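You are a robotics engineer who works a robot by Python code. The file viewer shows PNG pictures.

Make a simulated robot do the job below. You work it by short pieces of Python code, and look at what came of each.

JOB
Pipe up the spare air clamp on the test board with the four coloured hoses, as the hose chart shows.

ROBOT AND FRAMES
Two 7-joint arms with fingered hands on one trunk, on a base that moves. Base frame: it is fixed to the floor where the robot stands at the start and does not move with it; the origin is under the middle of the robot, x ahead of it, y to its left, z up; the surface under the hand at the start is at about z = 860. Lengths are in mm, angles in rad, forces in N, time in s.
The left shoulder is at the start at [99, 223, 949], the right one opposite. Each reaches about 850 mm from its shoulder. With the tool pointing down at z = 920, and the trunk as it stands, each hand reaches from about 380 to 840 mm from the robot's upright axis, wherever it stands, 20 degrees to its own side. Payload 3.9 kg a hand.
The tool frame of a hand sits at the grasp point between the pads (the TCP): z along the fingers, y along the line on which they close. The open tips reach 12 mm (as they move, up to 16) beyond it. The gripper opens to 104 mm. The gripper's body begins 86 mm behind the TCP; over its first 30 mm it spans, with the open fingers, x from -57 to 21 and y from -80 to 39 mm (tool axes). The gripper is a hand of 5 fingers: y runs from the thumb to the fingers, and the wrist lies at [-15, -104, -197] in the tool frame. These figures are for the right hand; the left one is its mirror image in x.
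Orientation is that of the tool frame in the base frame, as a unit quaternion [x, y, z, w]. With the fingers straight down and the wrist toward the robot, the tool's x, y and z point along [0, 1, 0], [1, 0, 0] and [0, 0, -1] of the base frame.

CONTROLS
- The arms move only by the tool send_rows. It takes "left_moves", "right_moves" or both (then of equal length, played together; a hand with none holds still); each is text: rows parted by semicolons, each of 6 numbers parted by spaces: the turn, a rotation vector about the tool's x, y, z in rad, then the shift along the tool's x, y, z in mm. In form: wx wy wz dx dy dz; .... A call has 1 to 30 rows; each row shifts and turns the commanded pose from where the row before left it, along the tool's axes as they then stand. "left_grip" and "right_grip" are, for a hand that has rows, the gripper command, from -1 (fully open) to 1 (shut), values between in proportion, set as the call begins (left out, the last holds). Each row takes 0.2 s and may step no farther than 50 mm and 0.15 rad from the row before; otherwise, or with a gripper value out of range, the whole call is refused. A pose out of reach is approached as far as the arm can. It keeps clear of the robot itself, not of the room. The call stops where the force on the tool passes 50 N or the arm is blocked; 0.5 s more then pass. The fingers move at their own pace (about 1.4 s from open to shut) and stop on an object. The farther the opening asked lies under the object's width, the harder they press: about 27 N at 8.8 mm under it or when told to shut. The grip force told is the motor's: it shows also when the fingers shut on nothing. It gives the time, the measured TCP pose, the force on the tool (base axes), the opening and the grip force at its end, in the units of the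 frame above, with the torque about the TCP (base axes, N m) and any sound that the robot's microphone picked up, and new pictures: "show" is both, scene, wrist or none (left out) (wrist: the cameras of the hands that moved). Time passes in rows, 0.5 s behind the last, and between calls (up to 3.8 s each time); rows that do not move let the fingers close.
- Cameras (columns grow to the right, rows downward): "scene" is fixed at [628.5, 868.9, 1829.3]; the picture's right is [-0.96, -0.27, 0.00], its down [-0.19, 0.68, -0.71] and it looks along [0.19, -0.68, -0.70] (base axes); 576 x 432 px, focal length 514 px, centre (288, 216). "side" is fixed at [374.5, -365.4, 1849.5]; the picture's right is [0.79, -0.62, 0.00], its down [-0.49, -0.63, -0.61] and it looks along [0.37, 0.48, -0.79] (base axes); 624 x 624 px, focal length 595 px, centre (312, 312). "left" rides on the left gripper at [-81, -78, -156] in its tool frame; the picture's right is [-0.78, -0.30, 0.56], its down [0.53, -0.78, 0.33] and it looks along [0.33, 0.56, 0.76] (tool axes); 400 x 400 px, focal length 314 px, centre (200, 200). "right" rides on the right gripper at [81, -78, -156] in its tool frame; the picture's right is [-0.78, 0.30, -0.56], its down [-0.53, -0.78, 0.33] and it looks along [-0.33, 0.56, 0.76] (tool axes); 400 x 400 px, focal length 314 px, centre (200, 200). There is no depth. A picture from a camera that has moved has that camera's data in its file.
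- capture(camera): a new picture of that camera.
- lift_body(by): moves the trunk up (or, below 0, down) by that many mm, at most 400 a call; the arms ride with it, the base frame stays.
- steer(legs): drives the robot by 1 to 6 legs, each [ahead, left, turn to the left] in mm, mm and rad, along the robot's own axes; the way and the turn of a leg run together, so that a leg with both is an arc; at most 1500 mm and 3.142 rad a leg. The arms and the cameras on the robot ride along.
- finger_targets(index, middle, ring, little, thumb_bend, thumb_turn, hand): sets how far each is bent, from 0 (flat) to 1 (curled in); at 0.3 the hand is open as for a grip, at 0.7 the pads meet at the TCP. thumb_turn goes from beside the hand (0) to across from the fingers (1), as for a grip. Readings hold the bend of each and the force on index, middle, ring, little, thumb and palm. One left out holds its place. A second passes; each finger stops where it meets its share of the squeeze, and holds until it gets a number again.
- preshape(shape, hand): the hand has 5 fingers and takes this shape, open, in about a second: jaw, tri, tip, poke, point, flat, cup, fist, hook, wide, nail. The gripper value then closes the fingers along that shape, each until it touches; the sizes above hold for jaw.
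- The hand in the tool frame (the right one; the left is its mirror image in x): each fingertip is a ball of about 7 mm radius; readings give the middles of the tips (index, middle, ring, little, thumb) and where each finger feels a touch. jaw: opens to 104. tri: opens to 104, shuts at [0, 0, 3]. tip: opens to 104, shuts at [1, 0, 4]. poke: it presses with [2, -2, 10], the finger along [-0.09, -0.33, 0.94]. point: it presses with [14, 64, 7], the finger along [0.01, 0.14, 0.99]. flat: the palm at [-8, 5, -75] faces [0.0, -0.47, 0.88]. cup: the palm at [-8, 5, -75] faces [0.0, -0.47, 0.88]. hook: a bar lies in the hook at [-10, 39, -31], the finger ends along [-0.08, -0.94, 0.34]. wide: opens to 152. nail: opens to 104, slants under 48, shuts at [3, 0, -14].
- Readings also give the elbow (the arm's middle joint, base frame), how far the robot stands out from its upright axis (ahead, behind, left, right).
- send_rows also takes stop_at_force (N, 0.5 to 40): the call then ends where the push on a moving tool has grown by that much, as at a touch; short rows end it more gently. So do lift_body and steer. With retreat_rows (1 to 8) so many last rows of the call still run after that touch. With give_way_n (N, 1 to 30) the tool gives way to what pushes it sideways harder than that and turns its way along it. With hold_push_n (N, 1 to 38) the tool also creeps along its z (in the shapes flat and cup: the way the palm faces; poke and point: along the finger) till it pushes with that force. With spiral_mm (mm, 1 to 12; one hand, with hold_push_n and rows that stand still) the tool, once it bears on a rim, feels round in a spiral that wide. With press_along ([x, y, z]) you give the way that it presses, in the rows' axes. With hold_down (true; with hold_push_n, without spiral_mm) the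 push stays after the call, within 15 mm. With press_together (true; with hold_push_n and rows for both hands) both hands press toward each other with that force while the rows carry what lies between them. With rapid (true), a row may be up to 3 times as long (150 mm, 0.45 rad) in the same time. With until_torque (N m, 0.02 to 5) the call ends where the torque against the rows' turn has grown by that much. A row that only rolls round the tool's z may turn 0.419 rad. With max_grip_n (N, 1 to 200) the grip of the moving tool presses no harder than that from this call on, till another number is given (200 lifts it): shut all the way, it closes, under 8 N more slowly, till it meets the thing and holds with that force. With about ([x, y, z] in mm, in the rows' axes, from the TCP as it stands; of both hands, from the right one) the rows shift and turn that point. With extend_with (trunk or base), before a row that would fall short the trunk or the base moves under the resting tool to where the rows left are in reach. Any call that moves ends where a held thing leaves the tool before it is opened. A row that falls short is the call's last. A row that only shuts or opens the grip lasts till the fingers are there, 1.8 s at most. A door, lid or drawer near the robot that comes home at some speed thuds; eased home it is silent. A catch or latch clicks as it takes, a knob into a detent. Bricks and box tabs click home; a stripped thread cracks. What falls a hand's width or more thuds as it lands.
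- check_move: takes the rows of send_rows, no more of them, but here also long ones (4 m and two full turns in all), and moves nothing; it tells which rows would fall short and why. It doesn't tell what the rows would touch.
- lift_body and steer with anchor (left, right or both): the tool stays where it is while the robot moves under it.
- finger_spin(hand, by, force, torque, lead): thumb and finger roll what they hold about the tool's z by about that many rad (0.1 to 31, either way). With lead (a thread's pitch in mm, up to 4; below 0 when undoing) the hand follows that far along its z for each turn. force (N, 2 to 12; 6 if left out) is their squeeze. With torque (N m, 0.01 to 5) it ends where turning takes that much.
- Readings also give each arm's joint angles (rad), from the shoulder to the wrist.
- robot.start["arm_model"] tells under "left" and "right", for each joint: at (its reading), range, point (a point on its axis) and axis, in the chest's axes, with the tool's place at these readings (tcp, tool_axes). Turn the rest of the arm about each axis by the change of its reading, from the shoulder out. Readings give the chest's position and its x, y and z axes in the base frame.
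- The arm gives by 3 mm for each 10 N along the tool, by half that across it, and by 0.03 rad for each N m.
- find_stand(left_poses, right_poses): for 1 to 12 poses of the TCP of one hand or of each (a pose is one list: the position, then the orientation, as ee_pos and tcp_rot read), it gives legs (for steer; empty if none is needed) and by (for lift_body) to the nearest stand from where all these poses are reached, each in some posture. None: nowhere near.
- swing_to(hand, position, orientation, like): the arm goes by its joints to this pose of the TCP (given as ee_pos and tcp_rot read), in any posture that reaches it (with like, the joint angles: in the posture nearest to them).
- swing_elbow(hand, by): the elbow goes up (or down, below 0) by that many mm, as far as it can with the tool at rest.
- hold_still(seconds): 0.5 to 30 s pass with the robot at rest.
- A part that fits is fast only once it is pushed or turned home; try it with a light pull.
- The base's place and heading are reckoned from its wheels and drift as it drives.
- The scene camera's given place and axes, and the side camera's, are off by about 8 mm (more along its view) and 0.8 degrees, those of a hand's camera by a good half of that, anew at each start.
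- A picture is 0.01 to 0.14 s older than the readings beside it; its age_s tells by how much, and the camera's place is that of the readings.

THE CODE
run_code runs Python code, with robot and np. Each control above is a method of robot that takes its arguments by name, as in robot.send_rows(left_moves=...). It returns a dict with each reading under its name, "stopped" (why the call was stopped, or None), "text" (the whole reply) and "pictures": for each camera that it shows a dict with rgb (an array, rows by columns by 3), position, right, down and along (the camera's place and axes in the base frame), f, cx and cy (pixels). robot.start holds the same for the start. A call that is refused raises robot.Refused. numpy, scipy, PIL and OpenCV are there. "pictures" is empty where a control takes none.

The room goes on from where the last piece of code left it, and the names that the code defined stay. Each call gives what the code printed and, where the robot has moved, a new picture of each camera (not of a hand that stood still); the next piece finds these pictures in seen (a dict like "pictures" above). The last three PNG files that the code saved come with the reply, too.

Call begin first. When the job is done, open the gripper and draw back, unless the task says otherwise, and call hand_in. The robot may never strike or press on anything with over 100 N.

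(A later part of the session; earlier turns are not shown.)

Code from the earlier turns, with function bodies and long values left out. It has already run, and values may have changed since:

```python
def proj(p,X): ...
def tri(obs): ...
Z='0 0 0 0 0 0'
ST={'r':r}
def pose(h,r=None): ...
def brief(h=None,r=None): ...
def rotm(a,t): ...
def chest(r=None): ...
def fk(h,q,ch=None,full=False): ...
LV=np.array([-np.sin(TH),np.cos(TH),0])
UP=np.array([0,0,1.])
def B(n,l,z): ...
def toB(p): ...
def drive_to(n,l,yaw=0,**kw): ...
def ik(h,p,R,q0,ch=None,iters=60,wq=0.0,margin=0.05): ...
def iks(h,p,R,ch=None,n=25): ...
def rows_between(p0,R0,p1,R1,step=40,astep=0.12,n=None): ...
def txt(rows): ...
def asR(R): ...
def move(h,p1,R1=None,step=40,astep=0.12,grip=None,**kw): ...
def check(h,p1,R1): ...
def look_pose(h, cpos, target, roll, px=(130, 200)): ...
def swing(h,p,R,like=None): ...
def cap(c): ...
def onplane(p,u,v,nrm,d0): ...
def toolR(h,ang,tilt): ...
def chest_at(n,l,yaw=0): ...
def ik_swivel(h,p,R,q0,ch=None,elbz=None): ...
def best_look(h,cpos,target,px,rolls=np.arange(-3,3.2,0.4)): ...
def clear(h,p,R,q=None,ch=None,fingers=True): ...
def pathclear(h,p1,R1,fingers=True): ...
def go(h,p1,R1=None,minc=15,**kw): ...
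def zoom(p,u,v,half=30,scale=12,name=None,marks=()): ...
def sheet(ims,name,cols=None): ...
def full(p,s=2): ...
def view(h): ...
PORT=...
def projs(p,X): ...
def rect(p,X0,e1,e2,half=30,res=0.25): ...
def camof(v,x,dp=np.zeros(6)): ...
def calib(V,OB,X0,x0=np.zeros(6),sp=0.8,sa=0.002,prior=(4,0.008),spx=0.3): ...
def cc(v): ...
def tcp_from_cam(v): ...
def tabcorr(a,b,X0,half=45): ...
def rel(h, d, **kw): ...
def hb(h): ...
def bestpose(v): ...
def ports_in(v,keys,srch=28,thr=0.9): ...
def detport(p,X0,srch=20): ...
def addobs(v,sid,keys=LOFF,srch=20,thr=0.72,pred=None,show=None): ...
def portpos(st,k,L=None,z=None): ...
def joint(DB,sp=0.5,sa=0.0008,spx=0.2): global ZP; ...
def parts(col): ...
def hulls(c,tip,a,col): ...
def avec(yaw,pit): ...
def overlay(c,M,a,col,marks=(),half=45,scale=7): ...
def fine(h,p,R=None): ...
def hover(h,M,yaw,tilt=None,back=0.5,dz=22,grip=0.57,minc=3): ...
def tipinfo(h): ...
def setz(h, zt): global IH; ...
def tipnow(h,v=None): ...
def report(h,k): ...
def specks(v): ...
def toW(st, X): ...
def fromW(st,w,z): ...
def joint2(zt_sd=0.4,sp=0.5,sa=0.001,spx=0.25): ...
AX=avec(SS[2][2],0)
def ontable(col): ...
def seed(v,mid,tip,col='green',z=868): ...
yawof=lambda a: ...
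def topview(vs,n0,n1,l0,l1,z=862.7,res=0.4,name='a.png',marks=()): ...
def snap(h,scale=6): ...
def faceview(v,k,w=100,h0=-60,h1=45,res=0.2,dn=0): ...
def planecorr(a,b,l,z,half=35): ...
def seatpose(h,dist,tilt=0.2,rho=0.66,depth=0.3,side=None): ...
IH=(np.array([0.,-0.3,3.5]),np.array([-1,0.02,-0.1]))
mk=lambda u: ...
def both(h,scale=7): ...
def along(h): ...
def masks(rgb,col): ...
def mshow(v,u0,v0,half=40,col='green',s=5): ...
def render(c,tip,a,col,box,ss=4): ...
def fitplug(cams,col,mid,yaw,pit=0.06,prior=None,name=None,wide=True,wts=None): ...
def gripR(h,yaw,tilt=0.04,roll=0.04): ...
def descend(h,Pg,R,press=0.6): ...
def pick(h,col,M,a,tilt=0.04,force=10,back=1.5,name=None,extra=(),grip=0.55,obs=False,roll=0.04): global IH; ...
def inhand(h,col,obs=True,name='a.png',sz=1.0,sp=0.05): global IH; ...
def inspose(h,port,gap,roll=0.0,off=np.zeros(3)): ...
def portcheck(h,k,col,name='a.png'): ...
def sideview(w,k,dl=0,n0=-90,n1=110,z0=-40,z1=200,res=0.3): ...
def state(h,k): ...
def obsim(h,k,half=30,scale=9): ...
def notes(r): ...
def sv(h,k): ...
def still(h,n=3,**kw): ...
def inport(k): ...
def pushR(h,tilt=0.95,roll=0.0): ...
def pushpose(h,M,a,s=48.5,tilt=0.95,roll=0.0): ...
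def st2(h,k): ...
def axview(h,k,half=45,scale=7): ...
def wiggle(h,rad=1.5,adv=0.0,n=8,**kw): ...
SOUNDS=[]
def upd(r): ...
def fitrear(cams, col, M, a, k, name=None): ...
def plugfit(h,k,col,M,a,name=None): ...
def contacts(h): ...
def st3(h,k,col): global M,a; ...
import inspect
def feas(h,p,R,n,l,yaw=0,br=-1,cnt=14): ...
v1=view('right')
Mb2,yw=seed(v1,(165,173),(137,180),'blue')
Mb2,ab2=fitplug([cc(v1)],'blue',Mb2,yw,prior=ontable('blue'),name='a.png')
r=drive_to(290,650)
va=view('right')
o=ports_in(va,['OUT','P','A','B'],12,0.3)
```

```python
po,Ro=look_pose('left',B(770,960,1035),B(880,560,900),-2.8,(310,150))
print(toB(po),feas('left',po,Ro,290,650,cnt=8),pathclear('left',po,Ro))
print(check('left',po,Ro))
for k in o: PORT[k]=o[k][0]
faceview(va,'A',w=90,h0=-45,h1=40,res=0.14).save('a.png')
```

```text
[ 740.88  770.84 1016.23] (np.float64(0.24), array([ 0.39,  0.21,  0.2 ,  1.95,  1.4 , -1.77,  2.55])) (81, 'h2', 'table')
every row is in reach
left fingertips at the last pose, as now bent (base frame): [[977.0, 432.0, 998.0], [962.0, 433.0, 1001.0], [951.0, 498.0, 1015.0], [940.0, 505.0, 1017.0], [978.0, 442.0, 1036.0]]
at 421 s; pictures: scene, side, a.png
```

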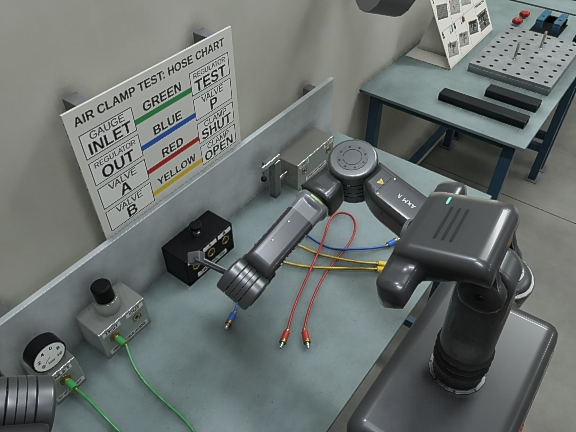

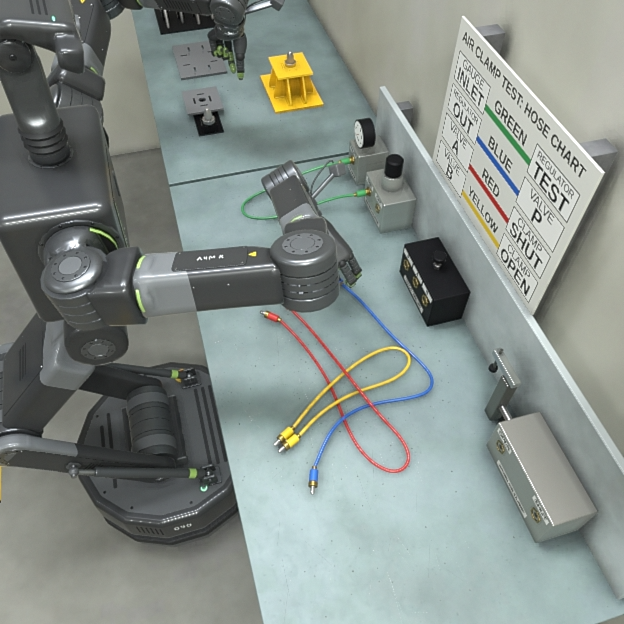

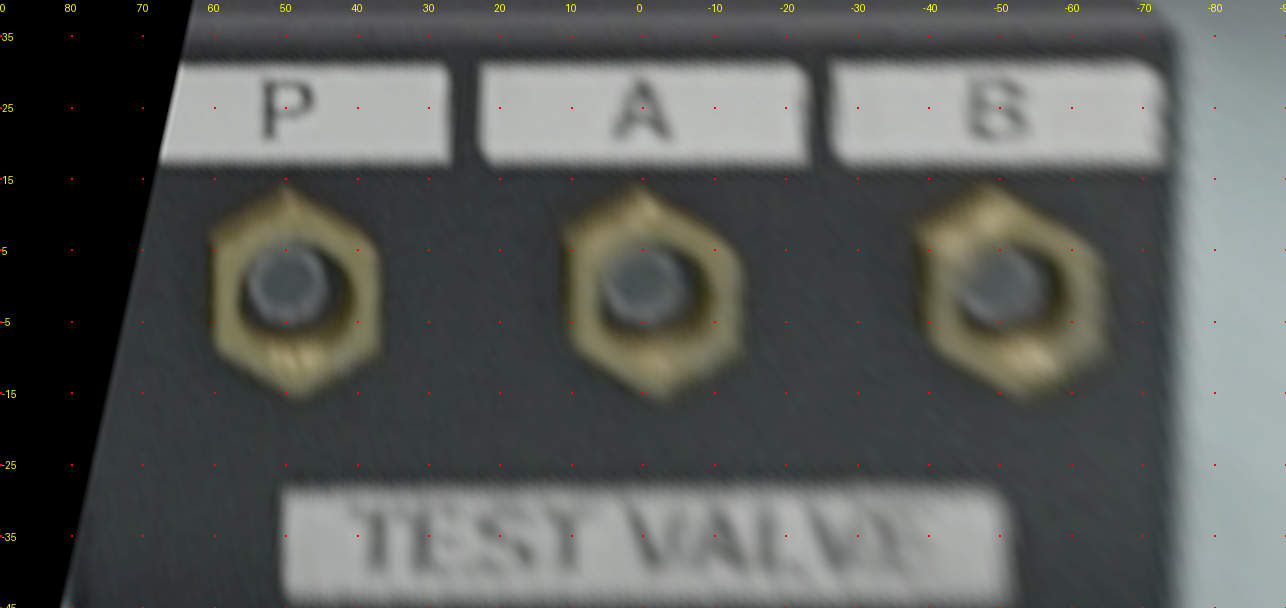

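```python
go('left',po,Ro)
go('right',B(765,580,925),gripR('right',np.radians(105)),grip=0.55)
vl=view('left'); vr=view('right')
ol=ports_in(vl,['OUT','P','A','B'],8,0.3)
topview([vr],700,860,500,680,z=868,res=0.3,name='a.png')
```

```text
OUT [908.05 719.55 914.9 ] 0.962
P [909.93 526.31 914.9 ] 0.534
A [909.98 475.55 914.9 ] 0.389
B [909.79 422.64 914.9 ] 0.411
at 430 s; pictures: scene, right, left, side, a.png
```

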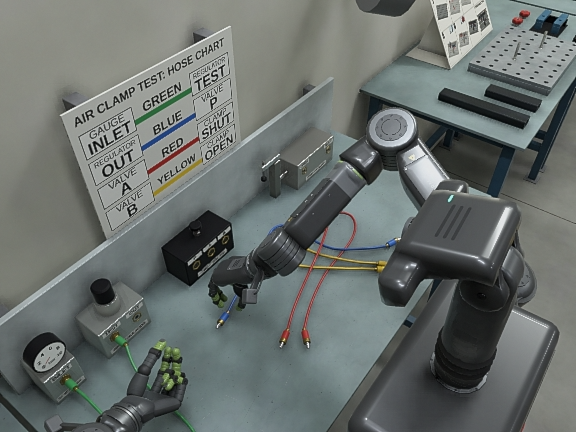

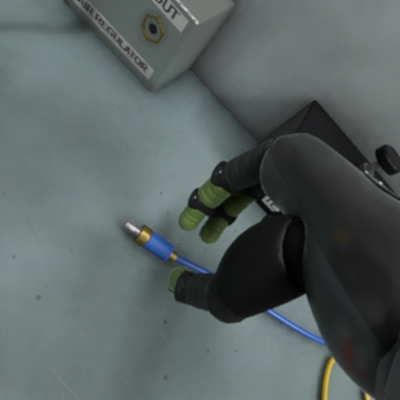

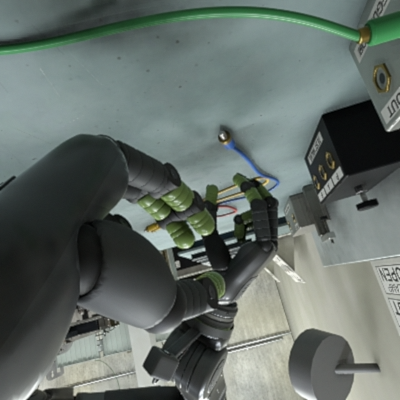

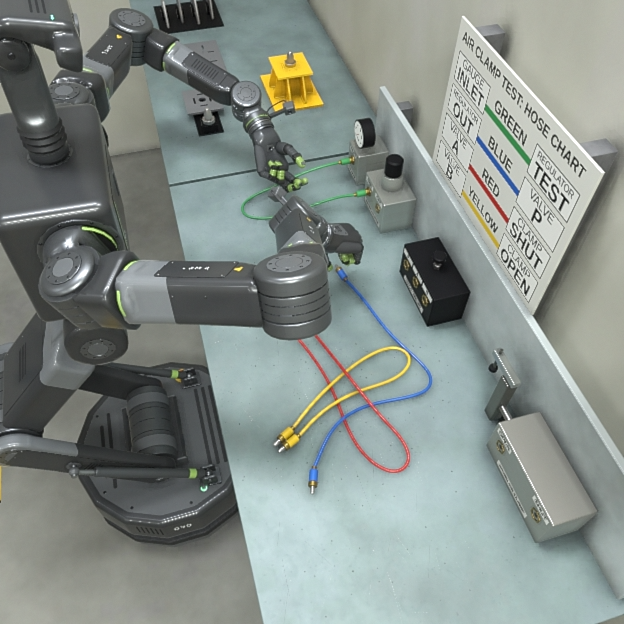

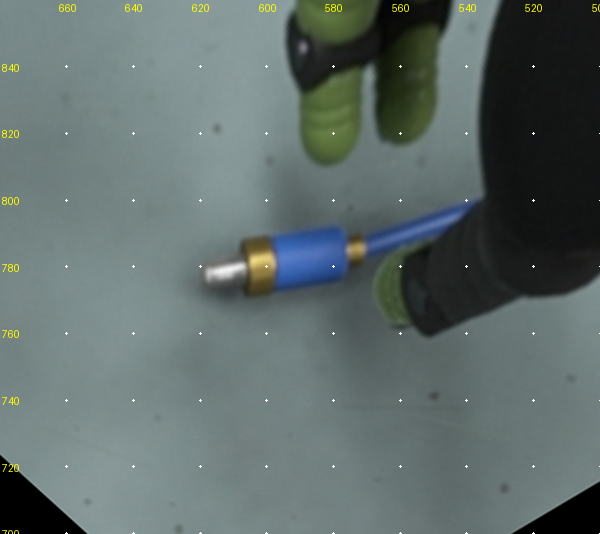

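```python
ports_in(vr,['OUT'],8,0.3)
VS=[va]
for (n,l,z,y,t) in [(800,520,945,10,0.04),(770,430,945,10,0.15),(835,541,925,0,0.04)]:
    go('right',B(n,l,z),gripR('right',np.radians(y),t,-0.1),minc=5)
    v=view('right');VS.append(v);print('cam',toB(v['position']));ports_in(v,['P','A','B'],8,0.3)
for k in 'PAB':
    ob=[]
    for v in VS:
        c=cc(v);d=detport(c,PORT[k],6)
        if d and d[1]>0.5: ob.append((c,*d[0]))
    print(k,len(ob),tri(ob))
sheet([faceview(v,'A',w=70,h0=-25,h1=25,res=0.2) for v in VS],'a.png',cols=2)
```

```text
OUT [907.53 719.64 914.9 ] 0.992
cam [ 862.4   593.47 1110.8 ]
P [907.54 539.5  914.9 ] 0.617
A [906.2  486.68 914.9 ] 0.368
B [905.89 435.13 914.9 ] 0.613
cam [ 815.13  500.32 1117.5 ]
cam [ 910.31  602.95 1088.5 ]
P 1 (array([ 992.84,  242.49, 1024.  ]), [0.0])
A 2 (array([1023.15,  113.64,  910.66]), [2.2, 2.2])
B 2 (array([1003.68,   66.52,  911.45]), [2.4, 2.4])
at 436 s; pictures: scene, right, side, a.png
```

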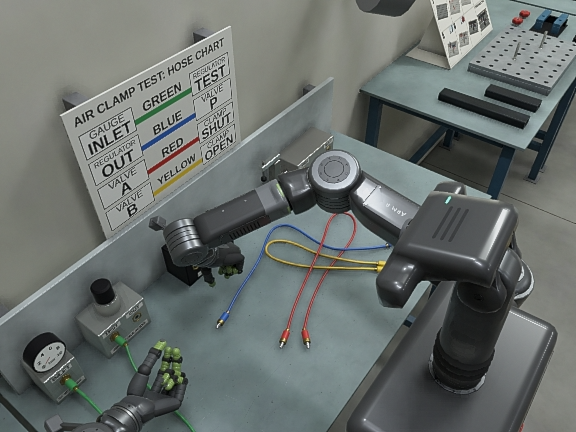

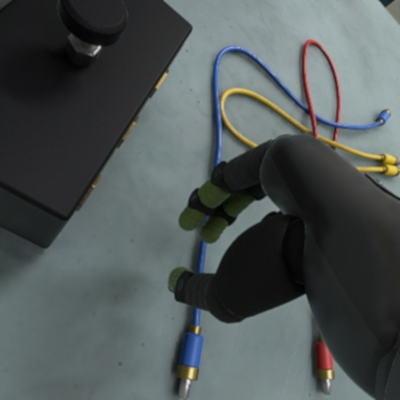

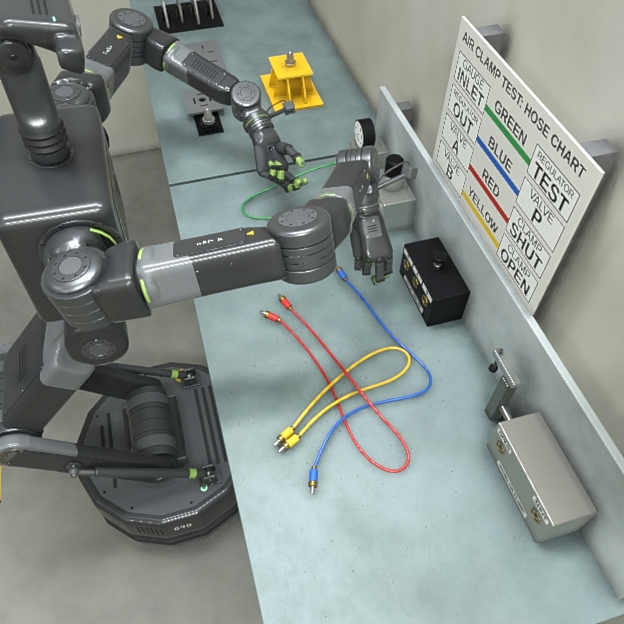

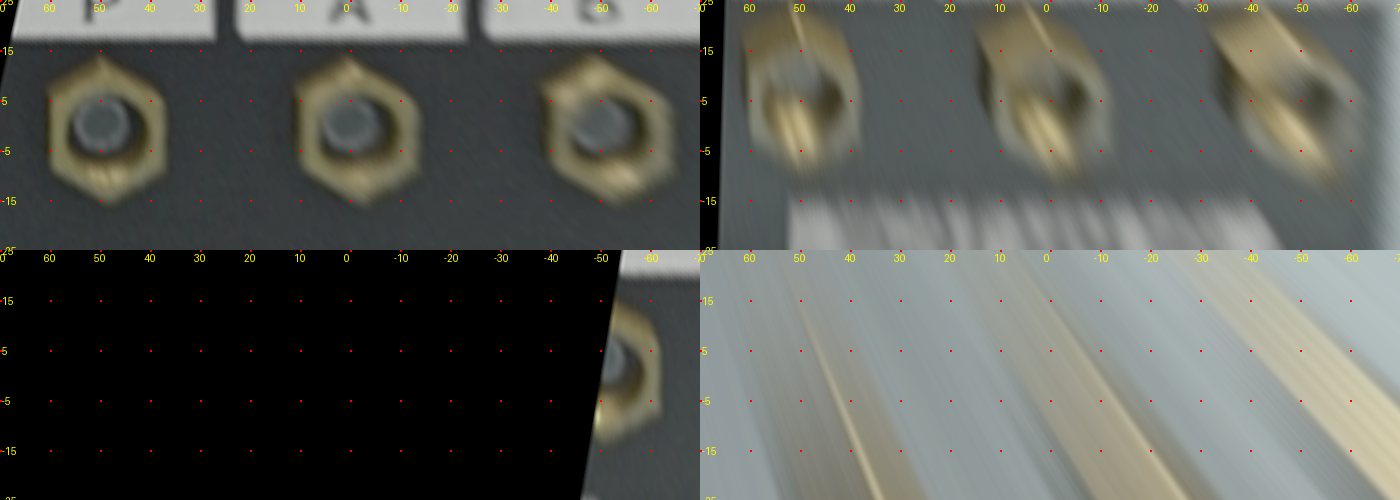

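```python
print('va cam',toB(va['position']))
VS=[va]
for (n,l,z,y,t) in [(770,545,935,20,0.55),(760,470,945,25,0.75)]:
    R=gripR('right',np.radians(y),t,0)
    print(check('right',B(n,l,z),R)[:60])
    go('right',B(n,l,z),R,minc=5); still('right',2)
    v=view('right');VS.append(v);print('cam',toB(v['position']),[proj(cc(v),PORT[k]).round() for k in 'PAB']);ports_in(v,['P','A','B'],8,0.3)
for k in 'PAB':
    ob=[]
    for v in VS:
        c=cc(v);d=detport(c,PORT[k],6)
        if d and d[1]>0.5: ob.append((c,*d[0]))
    X,e=tri(ob);print(k,len(ob),toB(X),e)
sheet([faceview(v,'A',w=70,h0=-25,h1=25,res=0.2) for v in VS],'a.png',cols=2)
```

```text
va cam [ 777.97  629.46 1103.8 ]
every row is in reach
right fingertips at the last pose, as 
cam [ 730.88  613.63 1110.7 ] [array([ 64., 160.]), array([109., 128.]), array([148., 101.])]
P [905.64 540.22 914.9 ] 0.862
A [905.41 490.41 914.9 ] 0.747
B [905.31 440.46 914.9 ] 0.722
every row is in reach
right fingertips at the last pose, as 
cam [ 684.55  519.78 1112.6 ] [array([ 10., 231.]), array([ 61., 193.]), array([105., 160.])]
P [906.38 540.03 914.9 ] 0.865
A [906.   490.11 914.9 ] 0.887
B [905.67 440.29 914.9 ] 0.813
P 3 [906.   540.27 914.53] [0.7, 0.2, 0.6]
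A 3 [905.88 490.28 914.34] [0.7, 0.2, 0.5]
B 3 [905.33 440.5  914.68] [0.6, 0.2, 0.4]
at 441 s; pictures: scene, right, side, a.png
```

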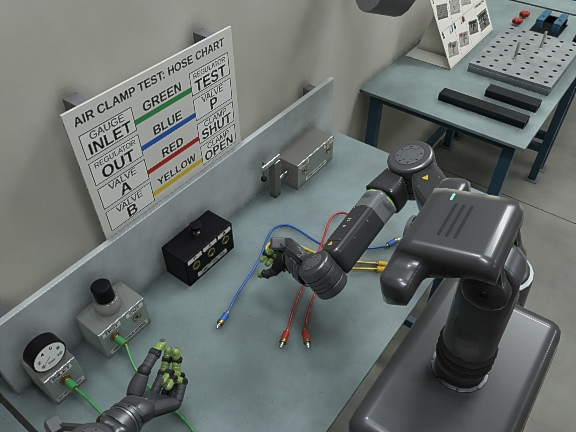

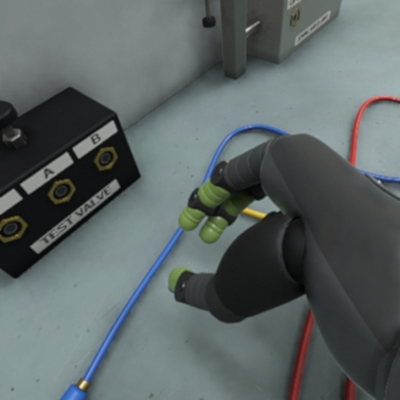

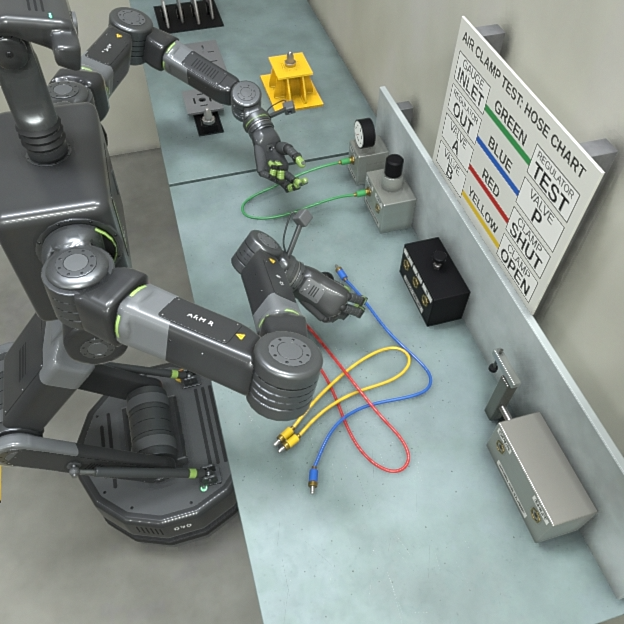

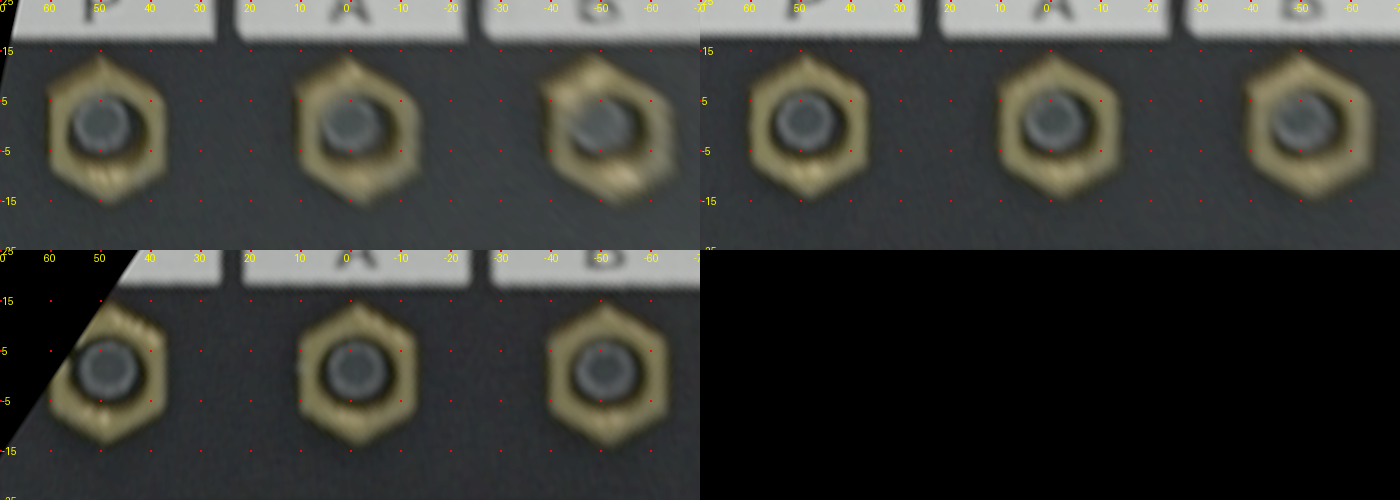

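```python
PORT['P']=B(906.1,540.2,914.6);PORT['A']=B(905.8,490.3,914.6);PORT['B']=B(905.5,440.4,914.6);PORT['OUT']=B(907.5,719.6,914.8)
AX=avec(-0.006,0)
go('right',B(775,580,925),gripR('right',np.radians(97)),grip=0.55)
v=view('right')
Mb2,ab2=fitplug([cc(v)],'blue',B(781,592,868),np.radians(97),prior=ontable('blue'))
Mb2,ab2=pick('right','blue',Mb2,ab2,back=2.8,name='a.png',grip=0.55)
```

```text
fit mid [782.96 591.1  868.05] yaw 101.0 pitch 2.9 tip [777.22 620.5  869.57] cost 46
fit mid [782.39 591.68 868.03] yaw 101.0 pitch 3.2 tip [776.66 621.08 869.69] cost 121
STOPPED stopped in row 6 (right hand): the force on the tool changed by as much as was asked; the commanded pose now lies on the row's line, as far along as the tool got
down at [782.15 589.1  872.96] want [782.93 588.93 868.03]
right B [782.35 588.67 873.2 ] F [-0.11 -0.26  1.3 ] w 22.4 gf 0.0 ff [0.1, 0.1, 0.0, 0.1, 0.7, 0.0] []
[None, None, None, None, [4.0, -22.7, 12.3]]
t 449.7 w 9.4 gf 10.3 ff [5.  4.5 9.5] tips [  8.9  11.3   4.   -8.4  12.2   3.7   0.  -13.    3.9] touch [[9.6, 6.8, 4.1], [-7.9, 7.9, 4.2], [0.1, -7.7, 4.1]]
fit mid [781.82 591.2  868.02] yaw 104.0 pitch 3.1 tip [774.6  620.27 869.66] cost 101
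in tool [ 2.16 -0.1   4.76] [99.86 -5.08 -1.5 ]
at 450 s; pictures: scene, right, side, a.png
```

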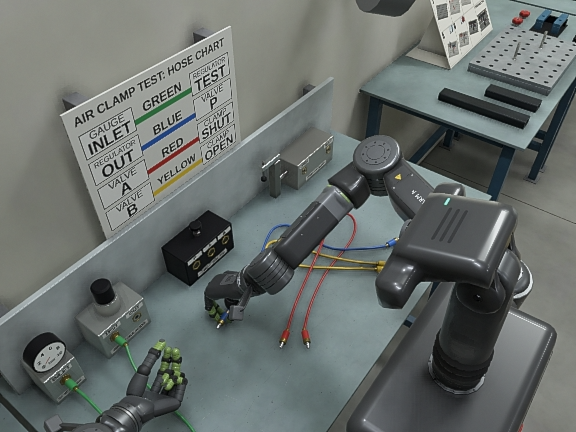

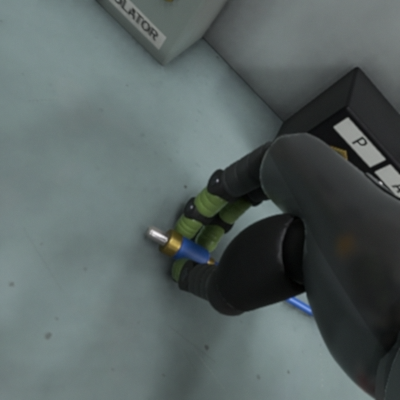

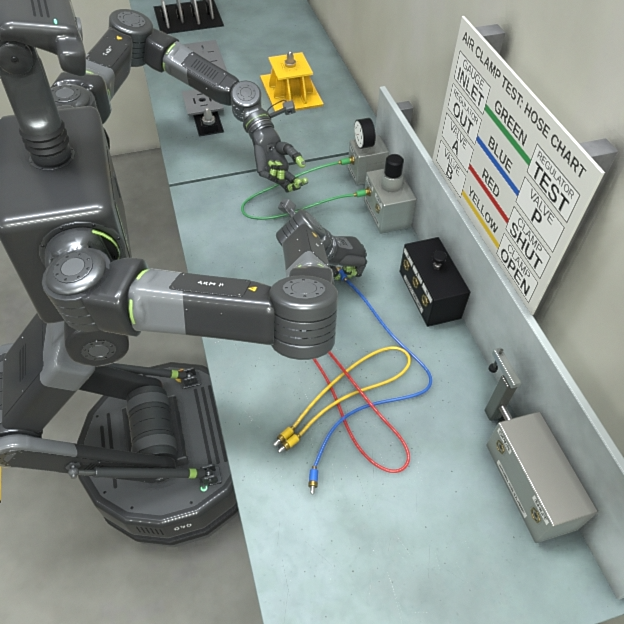

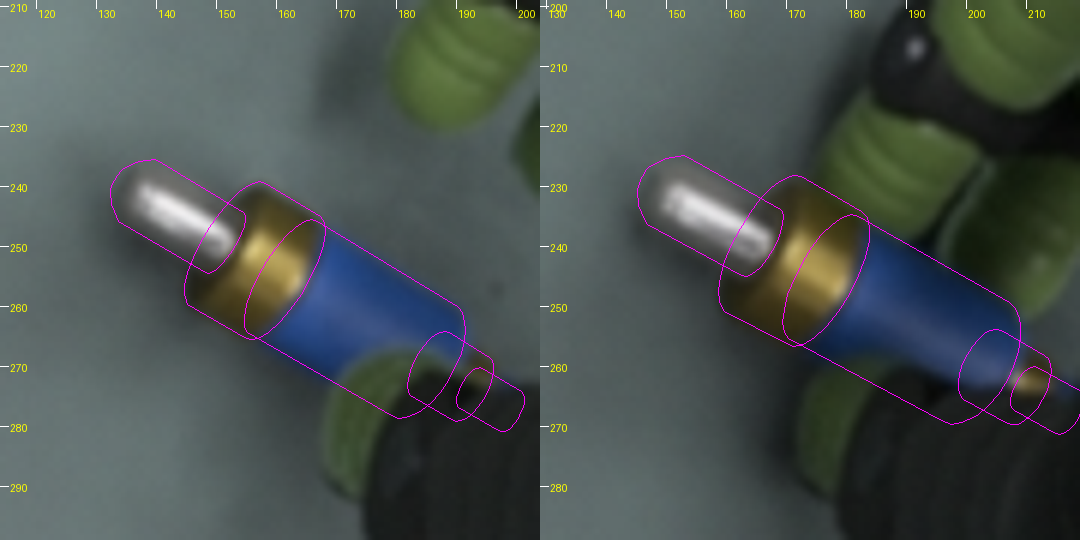

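```python
rel('right',UP*20,step=10)
go('right',B(800,560,912),gripR('right',np.radians(50),0.04,-0.03),minc=2,step=25,astep=0.14)
p,R=inspose('right',PORT['P'],22,-0.1)
go('right',p,R,minc=2,step=25,astep=0.14); tipinfo('right')
v,M_,a_=inhand('right','blue',obs=True,name='a.png')
print(ST['r']['right_joint angles'])
```

```text
t 454.3 w 8.2 gf 10.0 ff [4.5 4.7 8.9] tips [  8.9  11.3   4.   -9.6  12.    4.1   1.  -13.6   2.8] touch [[9.8, 5.6, 3.2], [-8.8, 7.1, 4.5], [1.4, -7.9, 3.3]]
fit mid [853.56 539.22 915.23] yaw -0.7 pitch -2.4 tip [883.53 538.85 913.96] cost 233
in tool [ 2.12 -0.39  4.5 ] [99.88 -4.46  2.13]
[1.635, 0.122, -1.751, 1.014, 1.375, -1.883, 2.478]
at 454 s; pictures: scene, right, side, a.png
```

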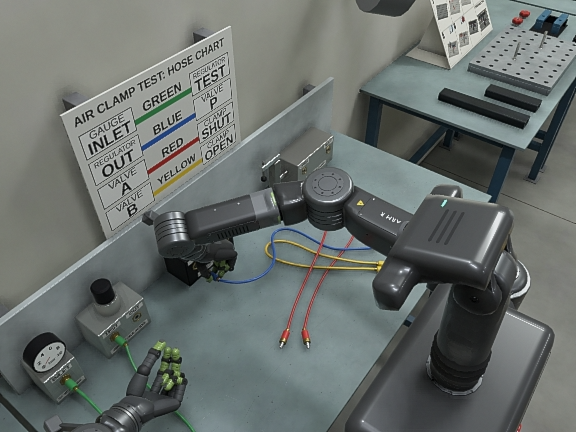

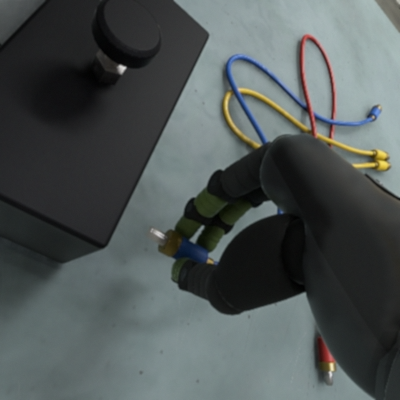

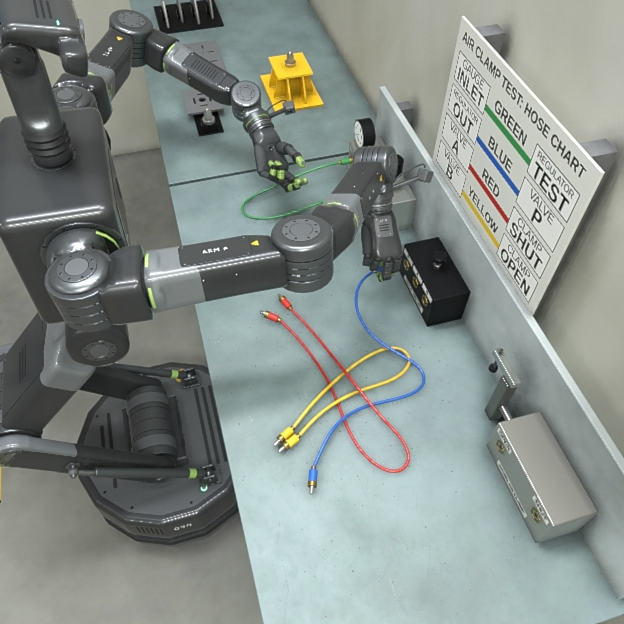

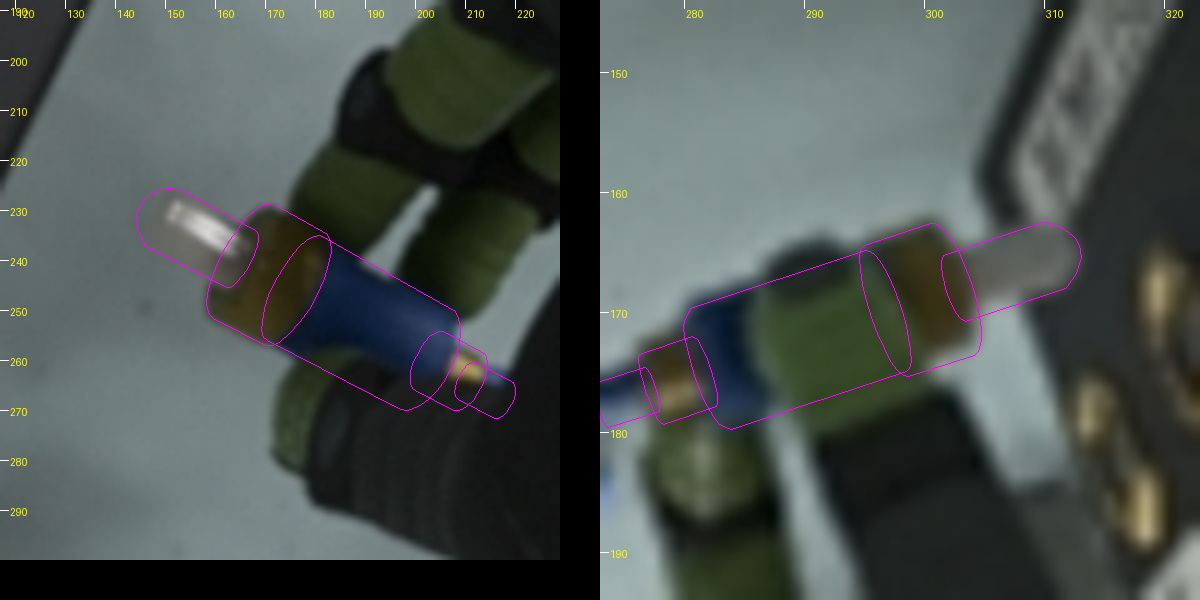

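```python
p,R=inspose('right',PORT['P'],6,-0.1)
fine('right',p,R)
portcheck('right','P','blue'); tipinfo('right')
```

```text
tip-port [-5.15 -0.73 -0.05] axis [57.3  -0.07  0.48]
t 455.1 w 8.2 gf 9.8 ff [4.5 4.8 9. ] tips [  8.9  11.3   4.   -9.6  12.    4.1   1.  -13.6   2.8] touch [[9.9, 6.0, 4.2], [-9.6, 6.7, 3.8], [0.7, -8.4, 3.9]]
at 455 s; pictures: scene, right, side, a.png
```

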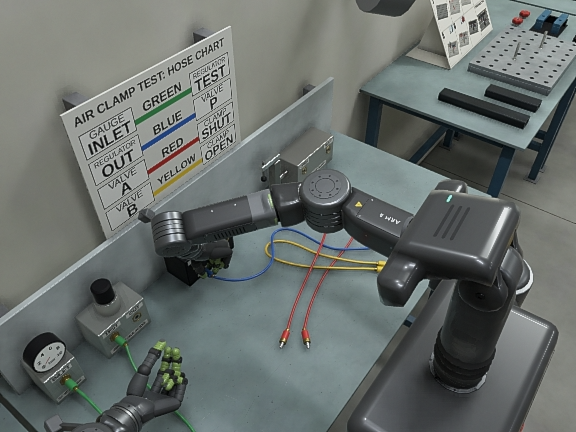

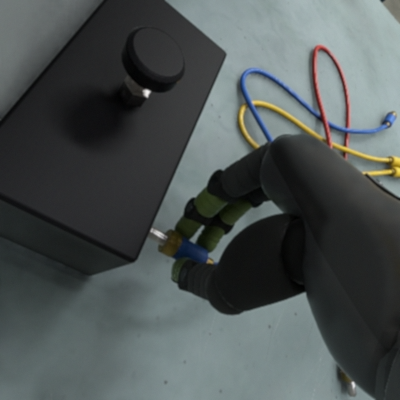

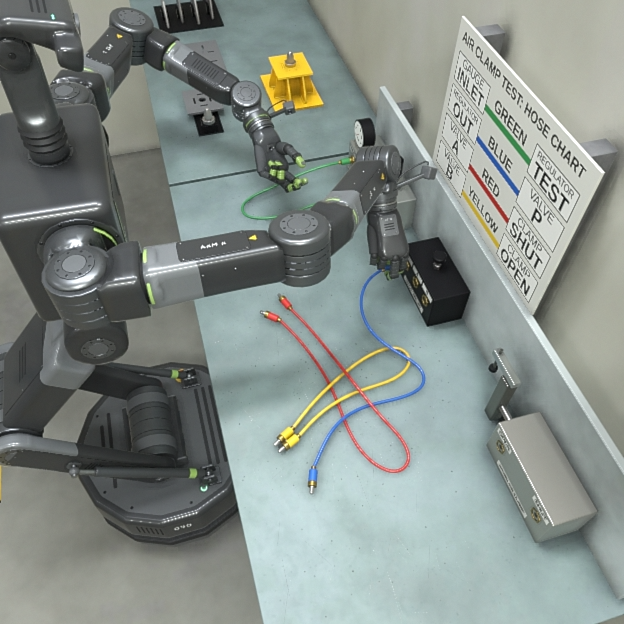

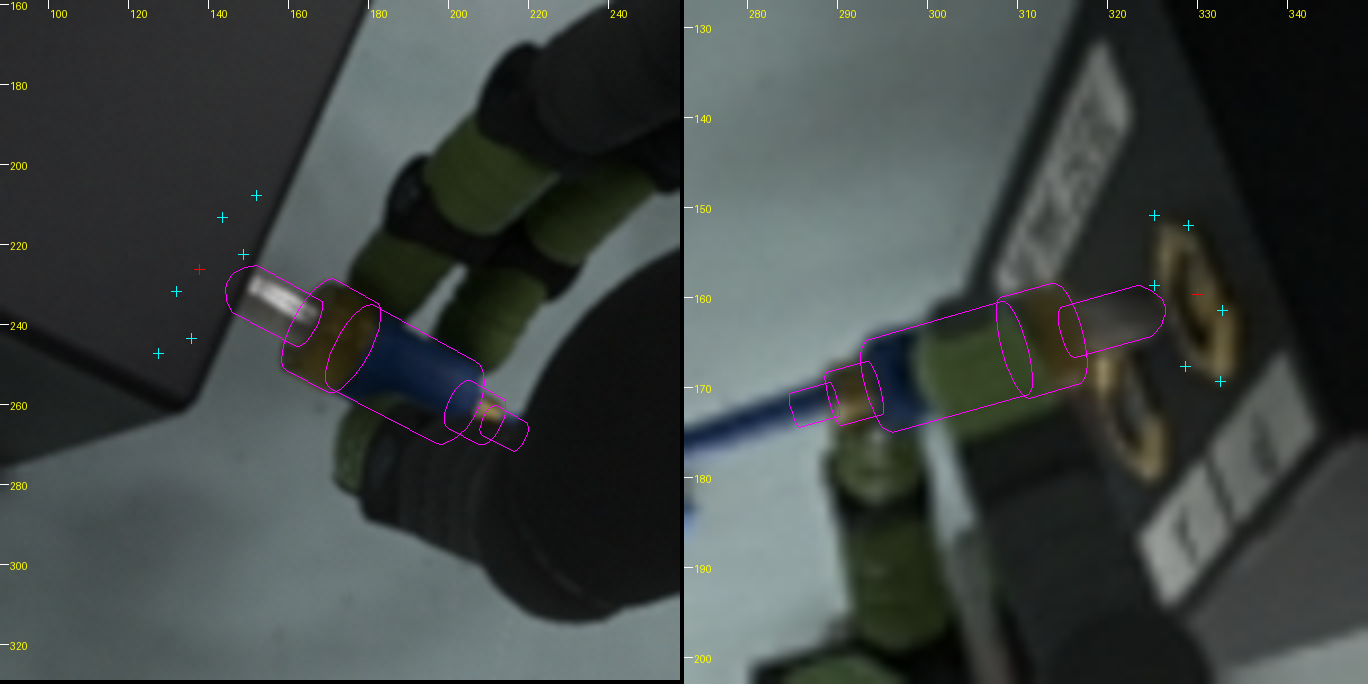

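```python
rel('right',LV*0.7)
r=rel('right',AX*12,step=0.75,stop_at_force=3.5)
state('right','P')
portcheck('right','P','blue')
```

```text
tip-port [ 5.53 -0.32 -0.31] F [-2.1  -0.41 -0.3 ] []
t 459.3 w 8.2 gf 10.0 ff [5.3 5.2 8.8] tips [  8.9  11.3   4.   -9.3  12.4   4.3  -0.4 -13.2   3. ] touch [[10.3, 6.5, 3.8], [-8.8, 7.4, 3.9], [-0.1, -7.7, 4.8]]
tip-port [ 5.81 -0.06 -0.67] axis [57.3  -0.13  0.5 ]
at 460 s; pictures: scene, right, side, a.png
```

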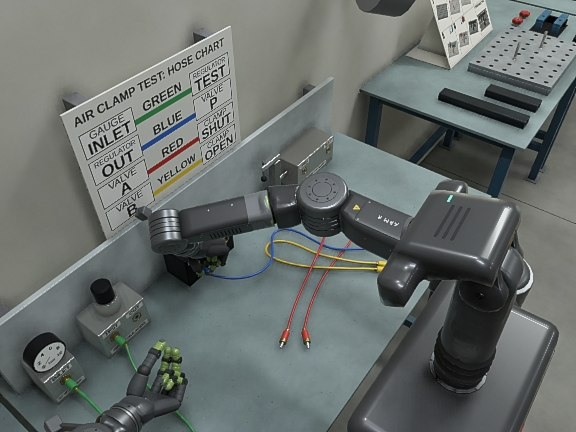

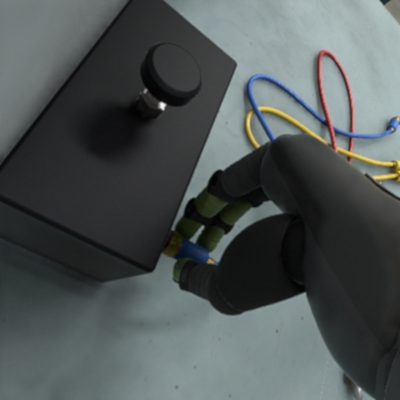

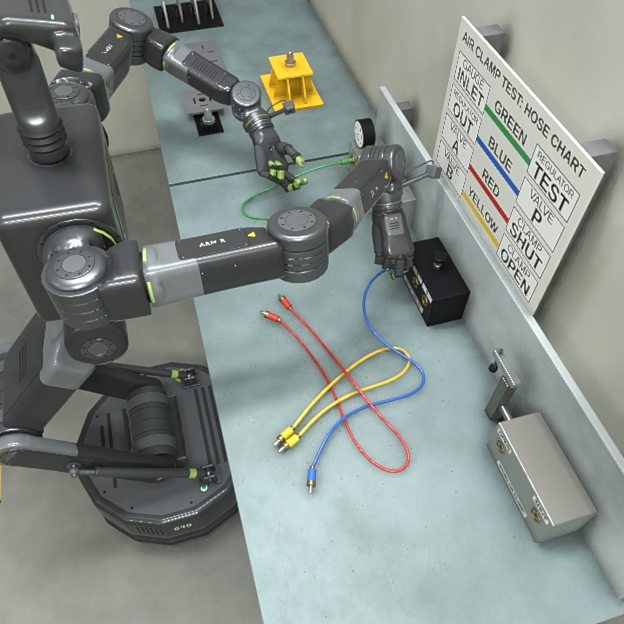

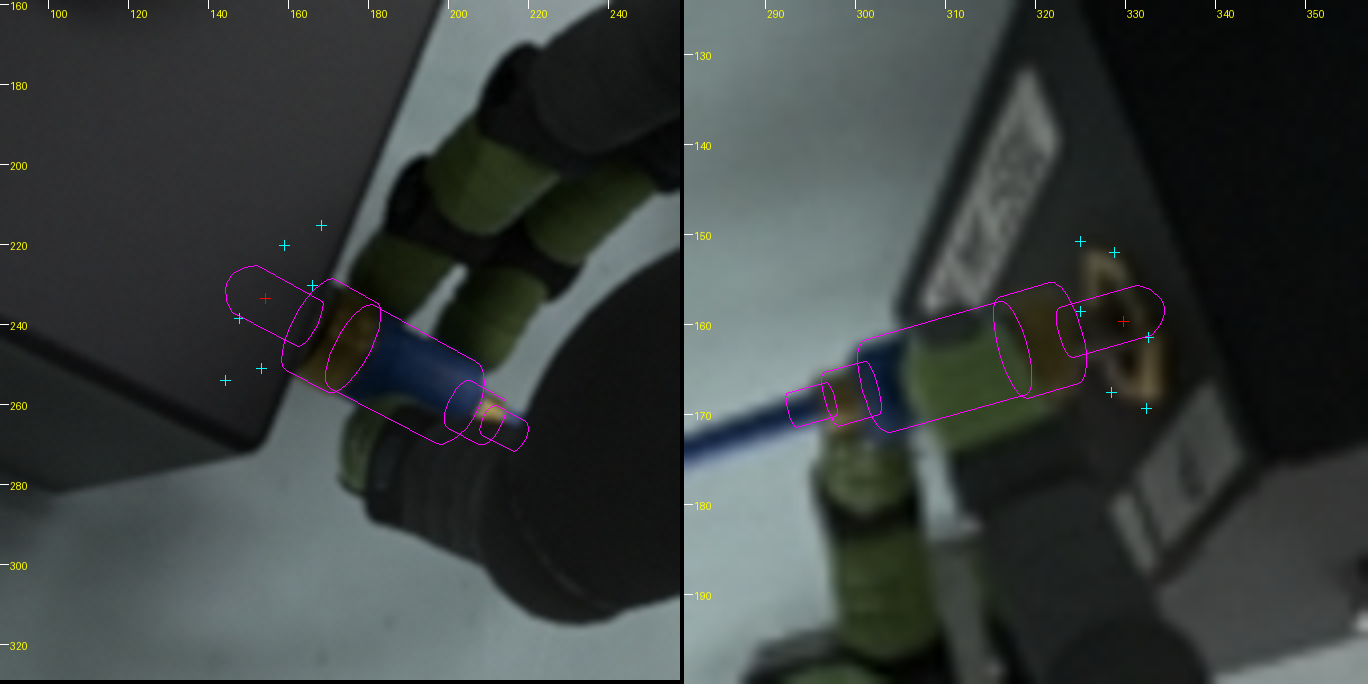

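```python
def tipoff(h,k):
    pp,RR=bestpose(view(h));T=pp+RR.apply(IH[0]+30*IH[1]);d=T-PORT[k];e=np.cross(UP,AX)
    return np.array([d@AX,d@e,d[2]])
def Fax(h):
    r=ST['r'];return -np.array(r.get(h+'_mean force',r[h+'_force']))@AX
def seat(h,k,first=5.5,nmax=5,fmax=20):
    n0=len(SOUNDS);e=np.cross(UP,AX)
    if first: rel(h,AX*first,step=1.0,stop_at_force=6);state(h,k)
    d=tipoff(h,k)
    rel(h,-e*np.clip(d[1],-2,2)*0.6-AX*0.5)
    still(h,3,max_grip_n=27);state(h,k)
    for i in range(nmax):
        if len(SOUNDS)>n0: break
        d=tipoff(h,k)
        rel(h,AX*3-e*np.clip(d[1],-2,2)*0.3,step=1.6);state(h,k)
        if Fax(h)>fmax: break
    return len(SOUNDS)>n0
ok=seat('right','P'); print(ok)
portcheck('right','P','blue')
```

```text
tip-port [8.5  0.31 0.62] F [-4.88 -1.52  0.  ] []
t 461.1 w 9.2 gf 10.2 ff [6.  5.  8.5] tips [  8.9  11.3   4.   -9.3  12.4   4.3  -0.4 -13.2   3. ] touch [[9.0, 7.1, 4.4], [-8.7, 7.1, 4.5], [0.0, -8.3, 3.9]]
tip-port [ 8.17 -0.52  0.5 ] F [-4.09 -0.9  -0.11] []
t 462.5 w 6.3 gf 27.2 ff [15.1  9.7 21.3] tips [ 11.4  10.6   3.9 -13.2   9.    2.9   1.3 -10.7   2.7] touch [[11.7, 6.9, 5.1], [-11.3, 5.1, 5.7], [1.1, -6.2, 3.4]]
tip-port [10.24 -0.24  2.51] F [-9.1  -0.41  1.6 ] []
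t 463.4 w 6.1 gf 27.2 ff [13.4 15.  21.5] tips [  4.6  11.4   4.1 -15.6   9.2   3.2  -0.5  -9.9   2.3] touch [[4.7, 7.3, 6.2], [-13.3, 6.4, 7.9], [-1.1, -5.4, 3.8]]
tip-port [8.49 0.5  1.72] F [-17.46  -0.53   1.8 ] []
t 464.2 w 4.5 gf 26.8 ff [15.6 18.5 22.7] tips [ 10.4  10.4   5.  -11.8  10.4   4.4  -0.4  -8.7   2.3] touch [[9.7, 7.4, 5.1], [-8.9, 8.6, 8.6], [1.0, -5.8, 3.8]]
tip-port [ 8.82 -0.91  1.87] F [-23.01  -1.99   1.7 ] []
t 464.8 w 4.5 gf 27.1 ff [16.3 20.8 22.5] tips [ 10.4  10.4   5.  -10.7  11.1   5.1  -0.4  -8.7   2.3] touch [[10.6, 6.9, 4.8], [-8.9, 9.0, 7.8], [0.8, -4.7, 4.1]]
False
tip-port [ 8.89 -0.87  1.73] axis [57.3  -0.65 -0.36]
at 465 s; pictures: scene, right, left, side, a.png
```

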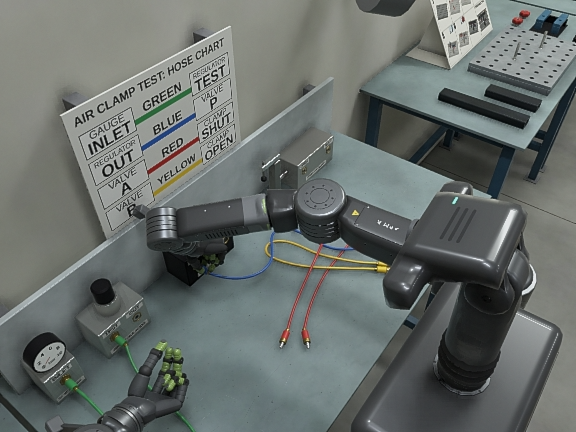

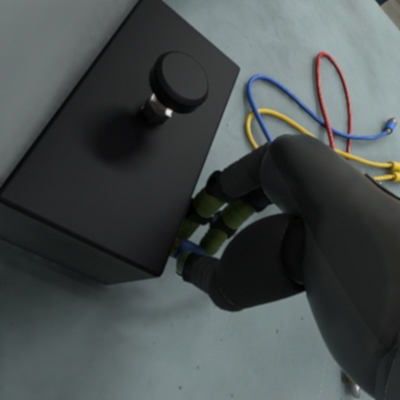

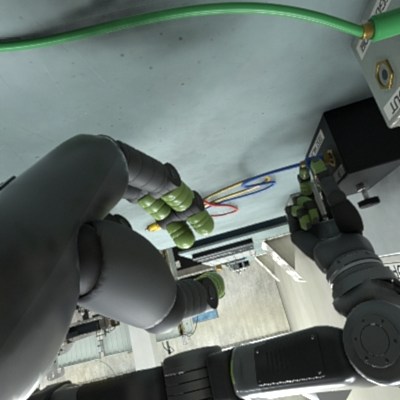

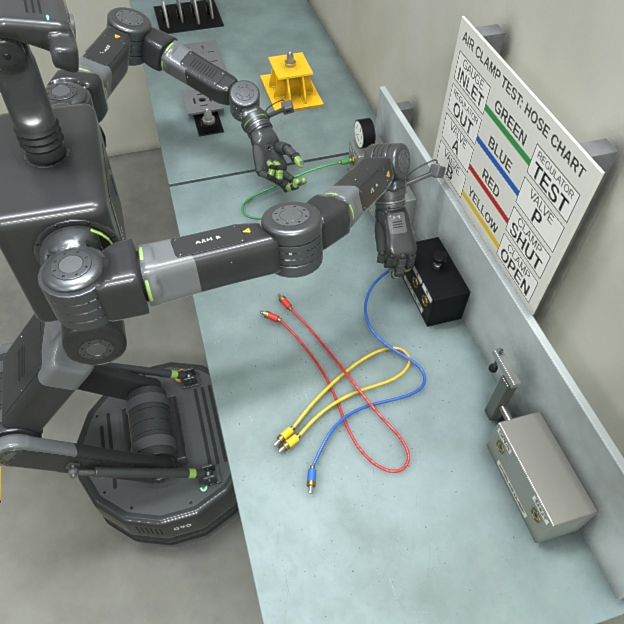

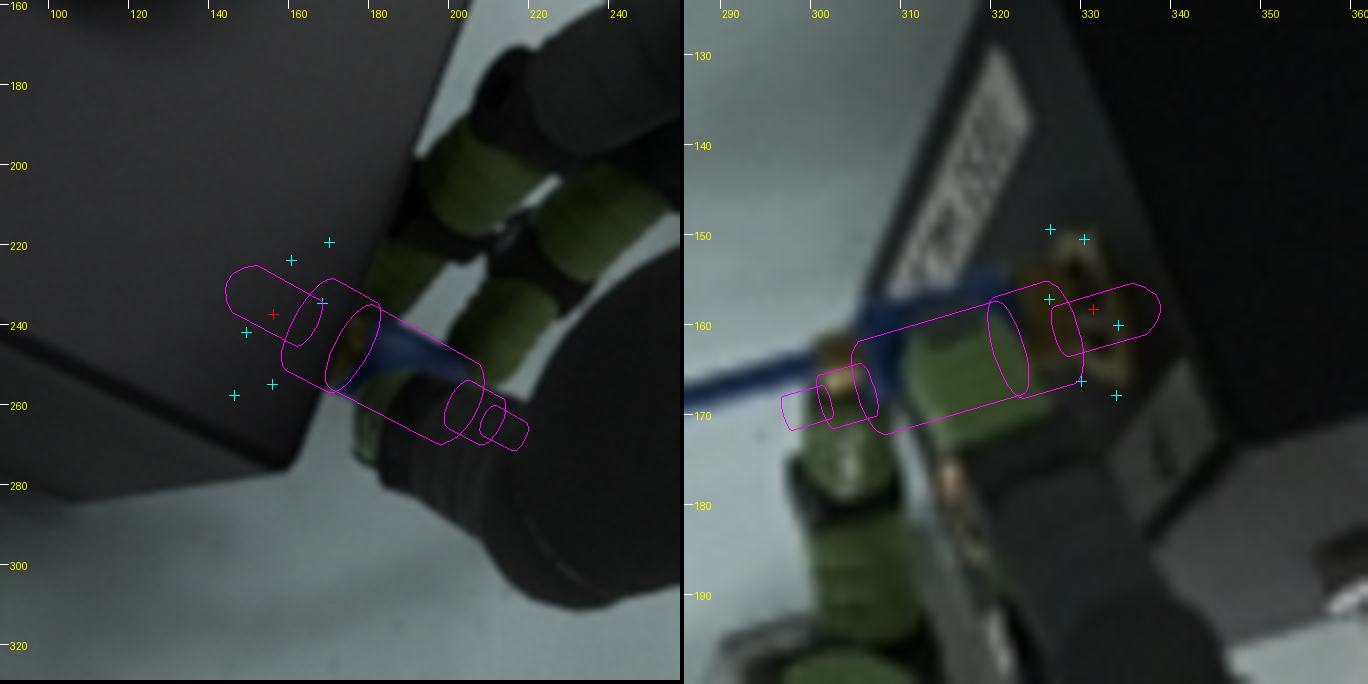

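```python
rel('right',-AX*9,step=3); state('right','P')
upd(robot.send_rows(right_moves=';'.join([Z]*3),right_grip=0.55)); hb('right')
rel('right',-AX*8,step=4)
M=PORT['P']-AX*21-UP*1.5;a=avec(yawof(AX),0.07)
OBSV=True
M,a=plugfit('right','P','blue',M,a,'a.png')
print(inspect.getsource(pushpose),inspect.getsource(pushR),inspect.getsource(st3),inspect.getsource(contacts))
```

```text
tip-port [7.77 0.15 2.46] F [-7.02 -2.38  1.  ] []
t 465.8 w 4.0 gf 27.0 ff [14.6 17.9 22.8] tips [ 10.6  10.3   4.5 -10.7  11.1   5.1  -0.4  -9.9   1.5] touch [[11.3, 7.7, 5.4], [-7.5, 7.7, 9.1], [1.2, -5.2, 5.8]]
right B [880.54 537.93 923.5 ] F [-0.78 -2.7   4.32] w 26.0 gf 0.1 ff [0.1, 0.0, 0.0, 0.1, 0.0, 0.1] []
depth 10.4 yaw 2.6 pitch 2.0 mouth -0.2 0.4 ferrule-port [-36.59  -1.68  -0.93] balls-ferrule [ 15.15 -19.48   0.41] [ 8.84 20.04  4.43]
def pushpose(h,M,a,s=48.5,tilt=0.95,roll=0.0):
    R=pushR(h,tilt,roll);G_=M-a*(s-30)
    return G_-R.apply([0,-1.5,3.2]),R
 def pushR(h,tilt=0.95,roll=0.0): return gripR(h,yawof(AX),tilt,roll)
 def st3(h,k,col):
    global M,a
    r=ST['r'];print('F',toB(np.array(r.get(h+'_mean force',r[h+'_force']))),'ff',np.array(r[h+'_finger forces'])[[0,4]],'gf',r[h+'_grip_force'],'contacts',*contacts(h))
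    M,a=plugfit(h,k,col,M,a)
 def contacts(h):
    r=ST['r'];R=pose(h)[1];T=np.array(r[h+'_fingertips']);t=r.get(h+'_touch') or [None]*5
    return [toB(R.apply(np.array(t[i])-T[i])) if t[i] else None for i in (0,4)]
at 470 s; pictures: scene, right, left, side, a.png
```

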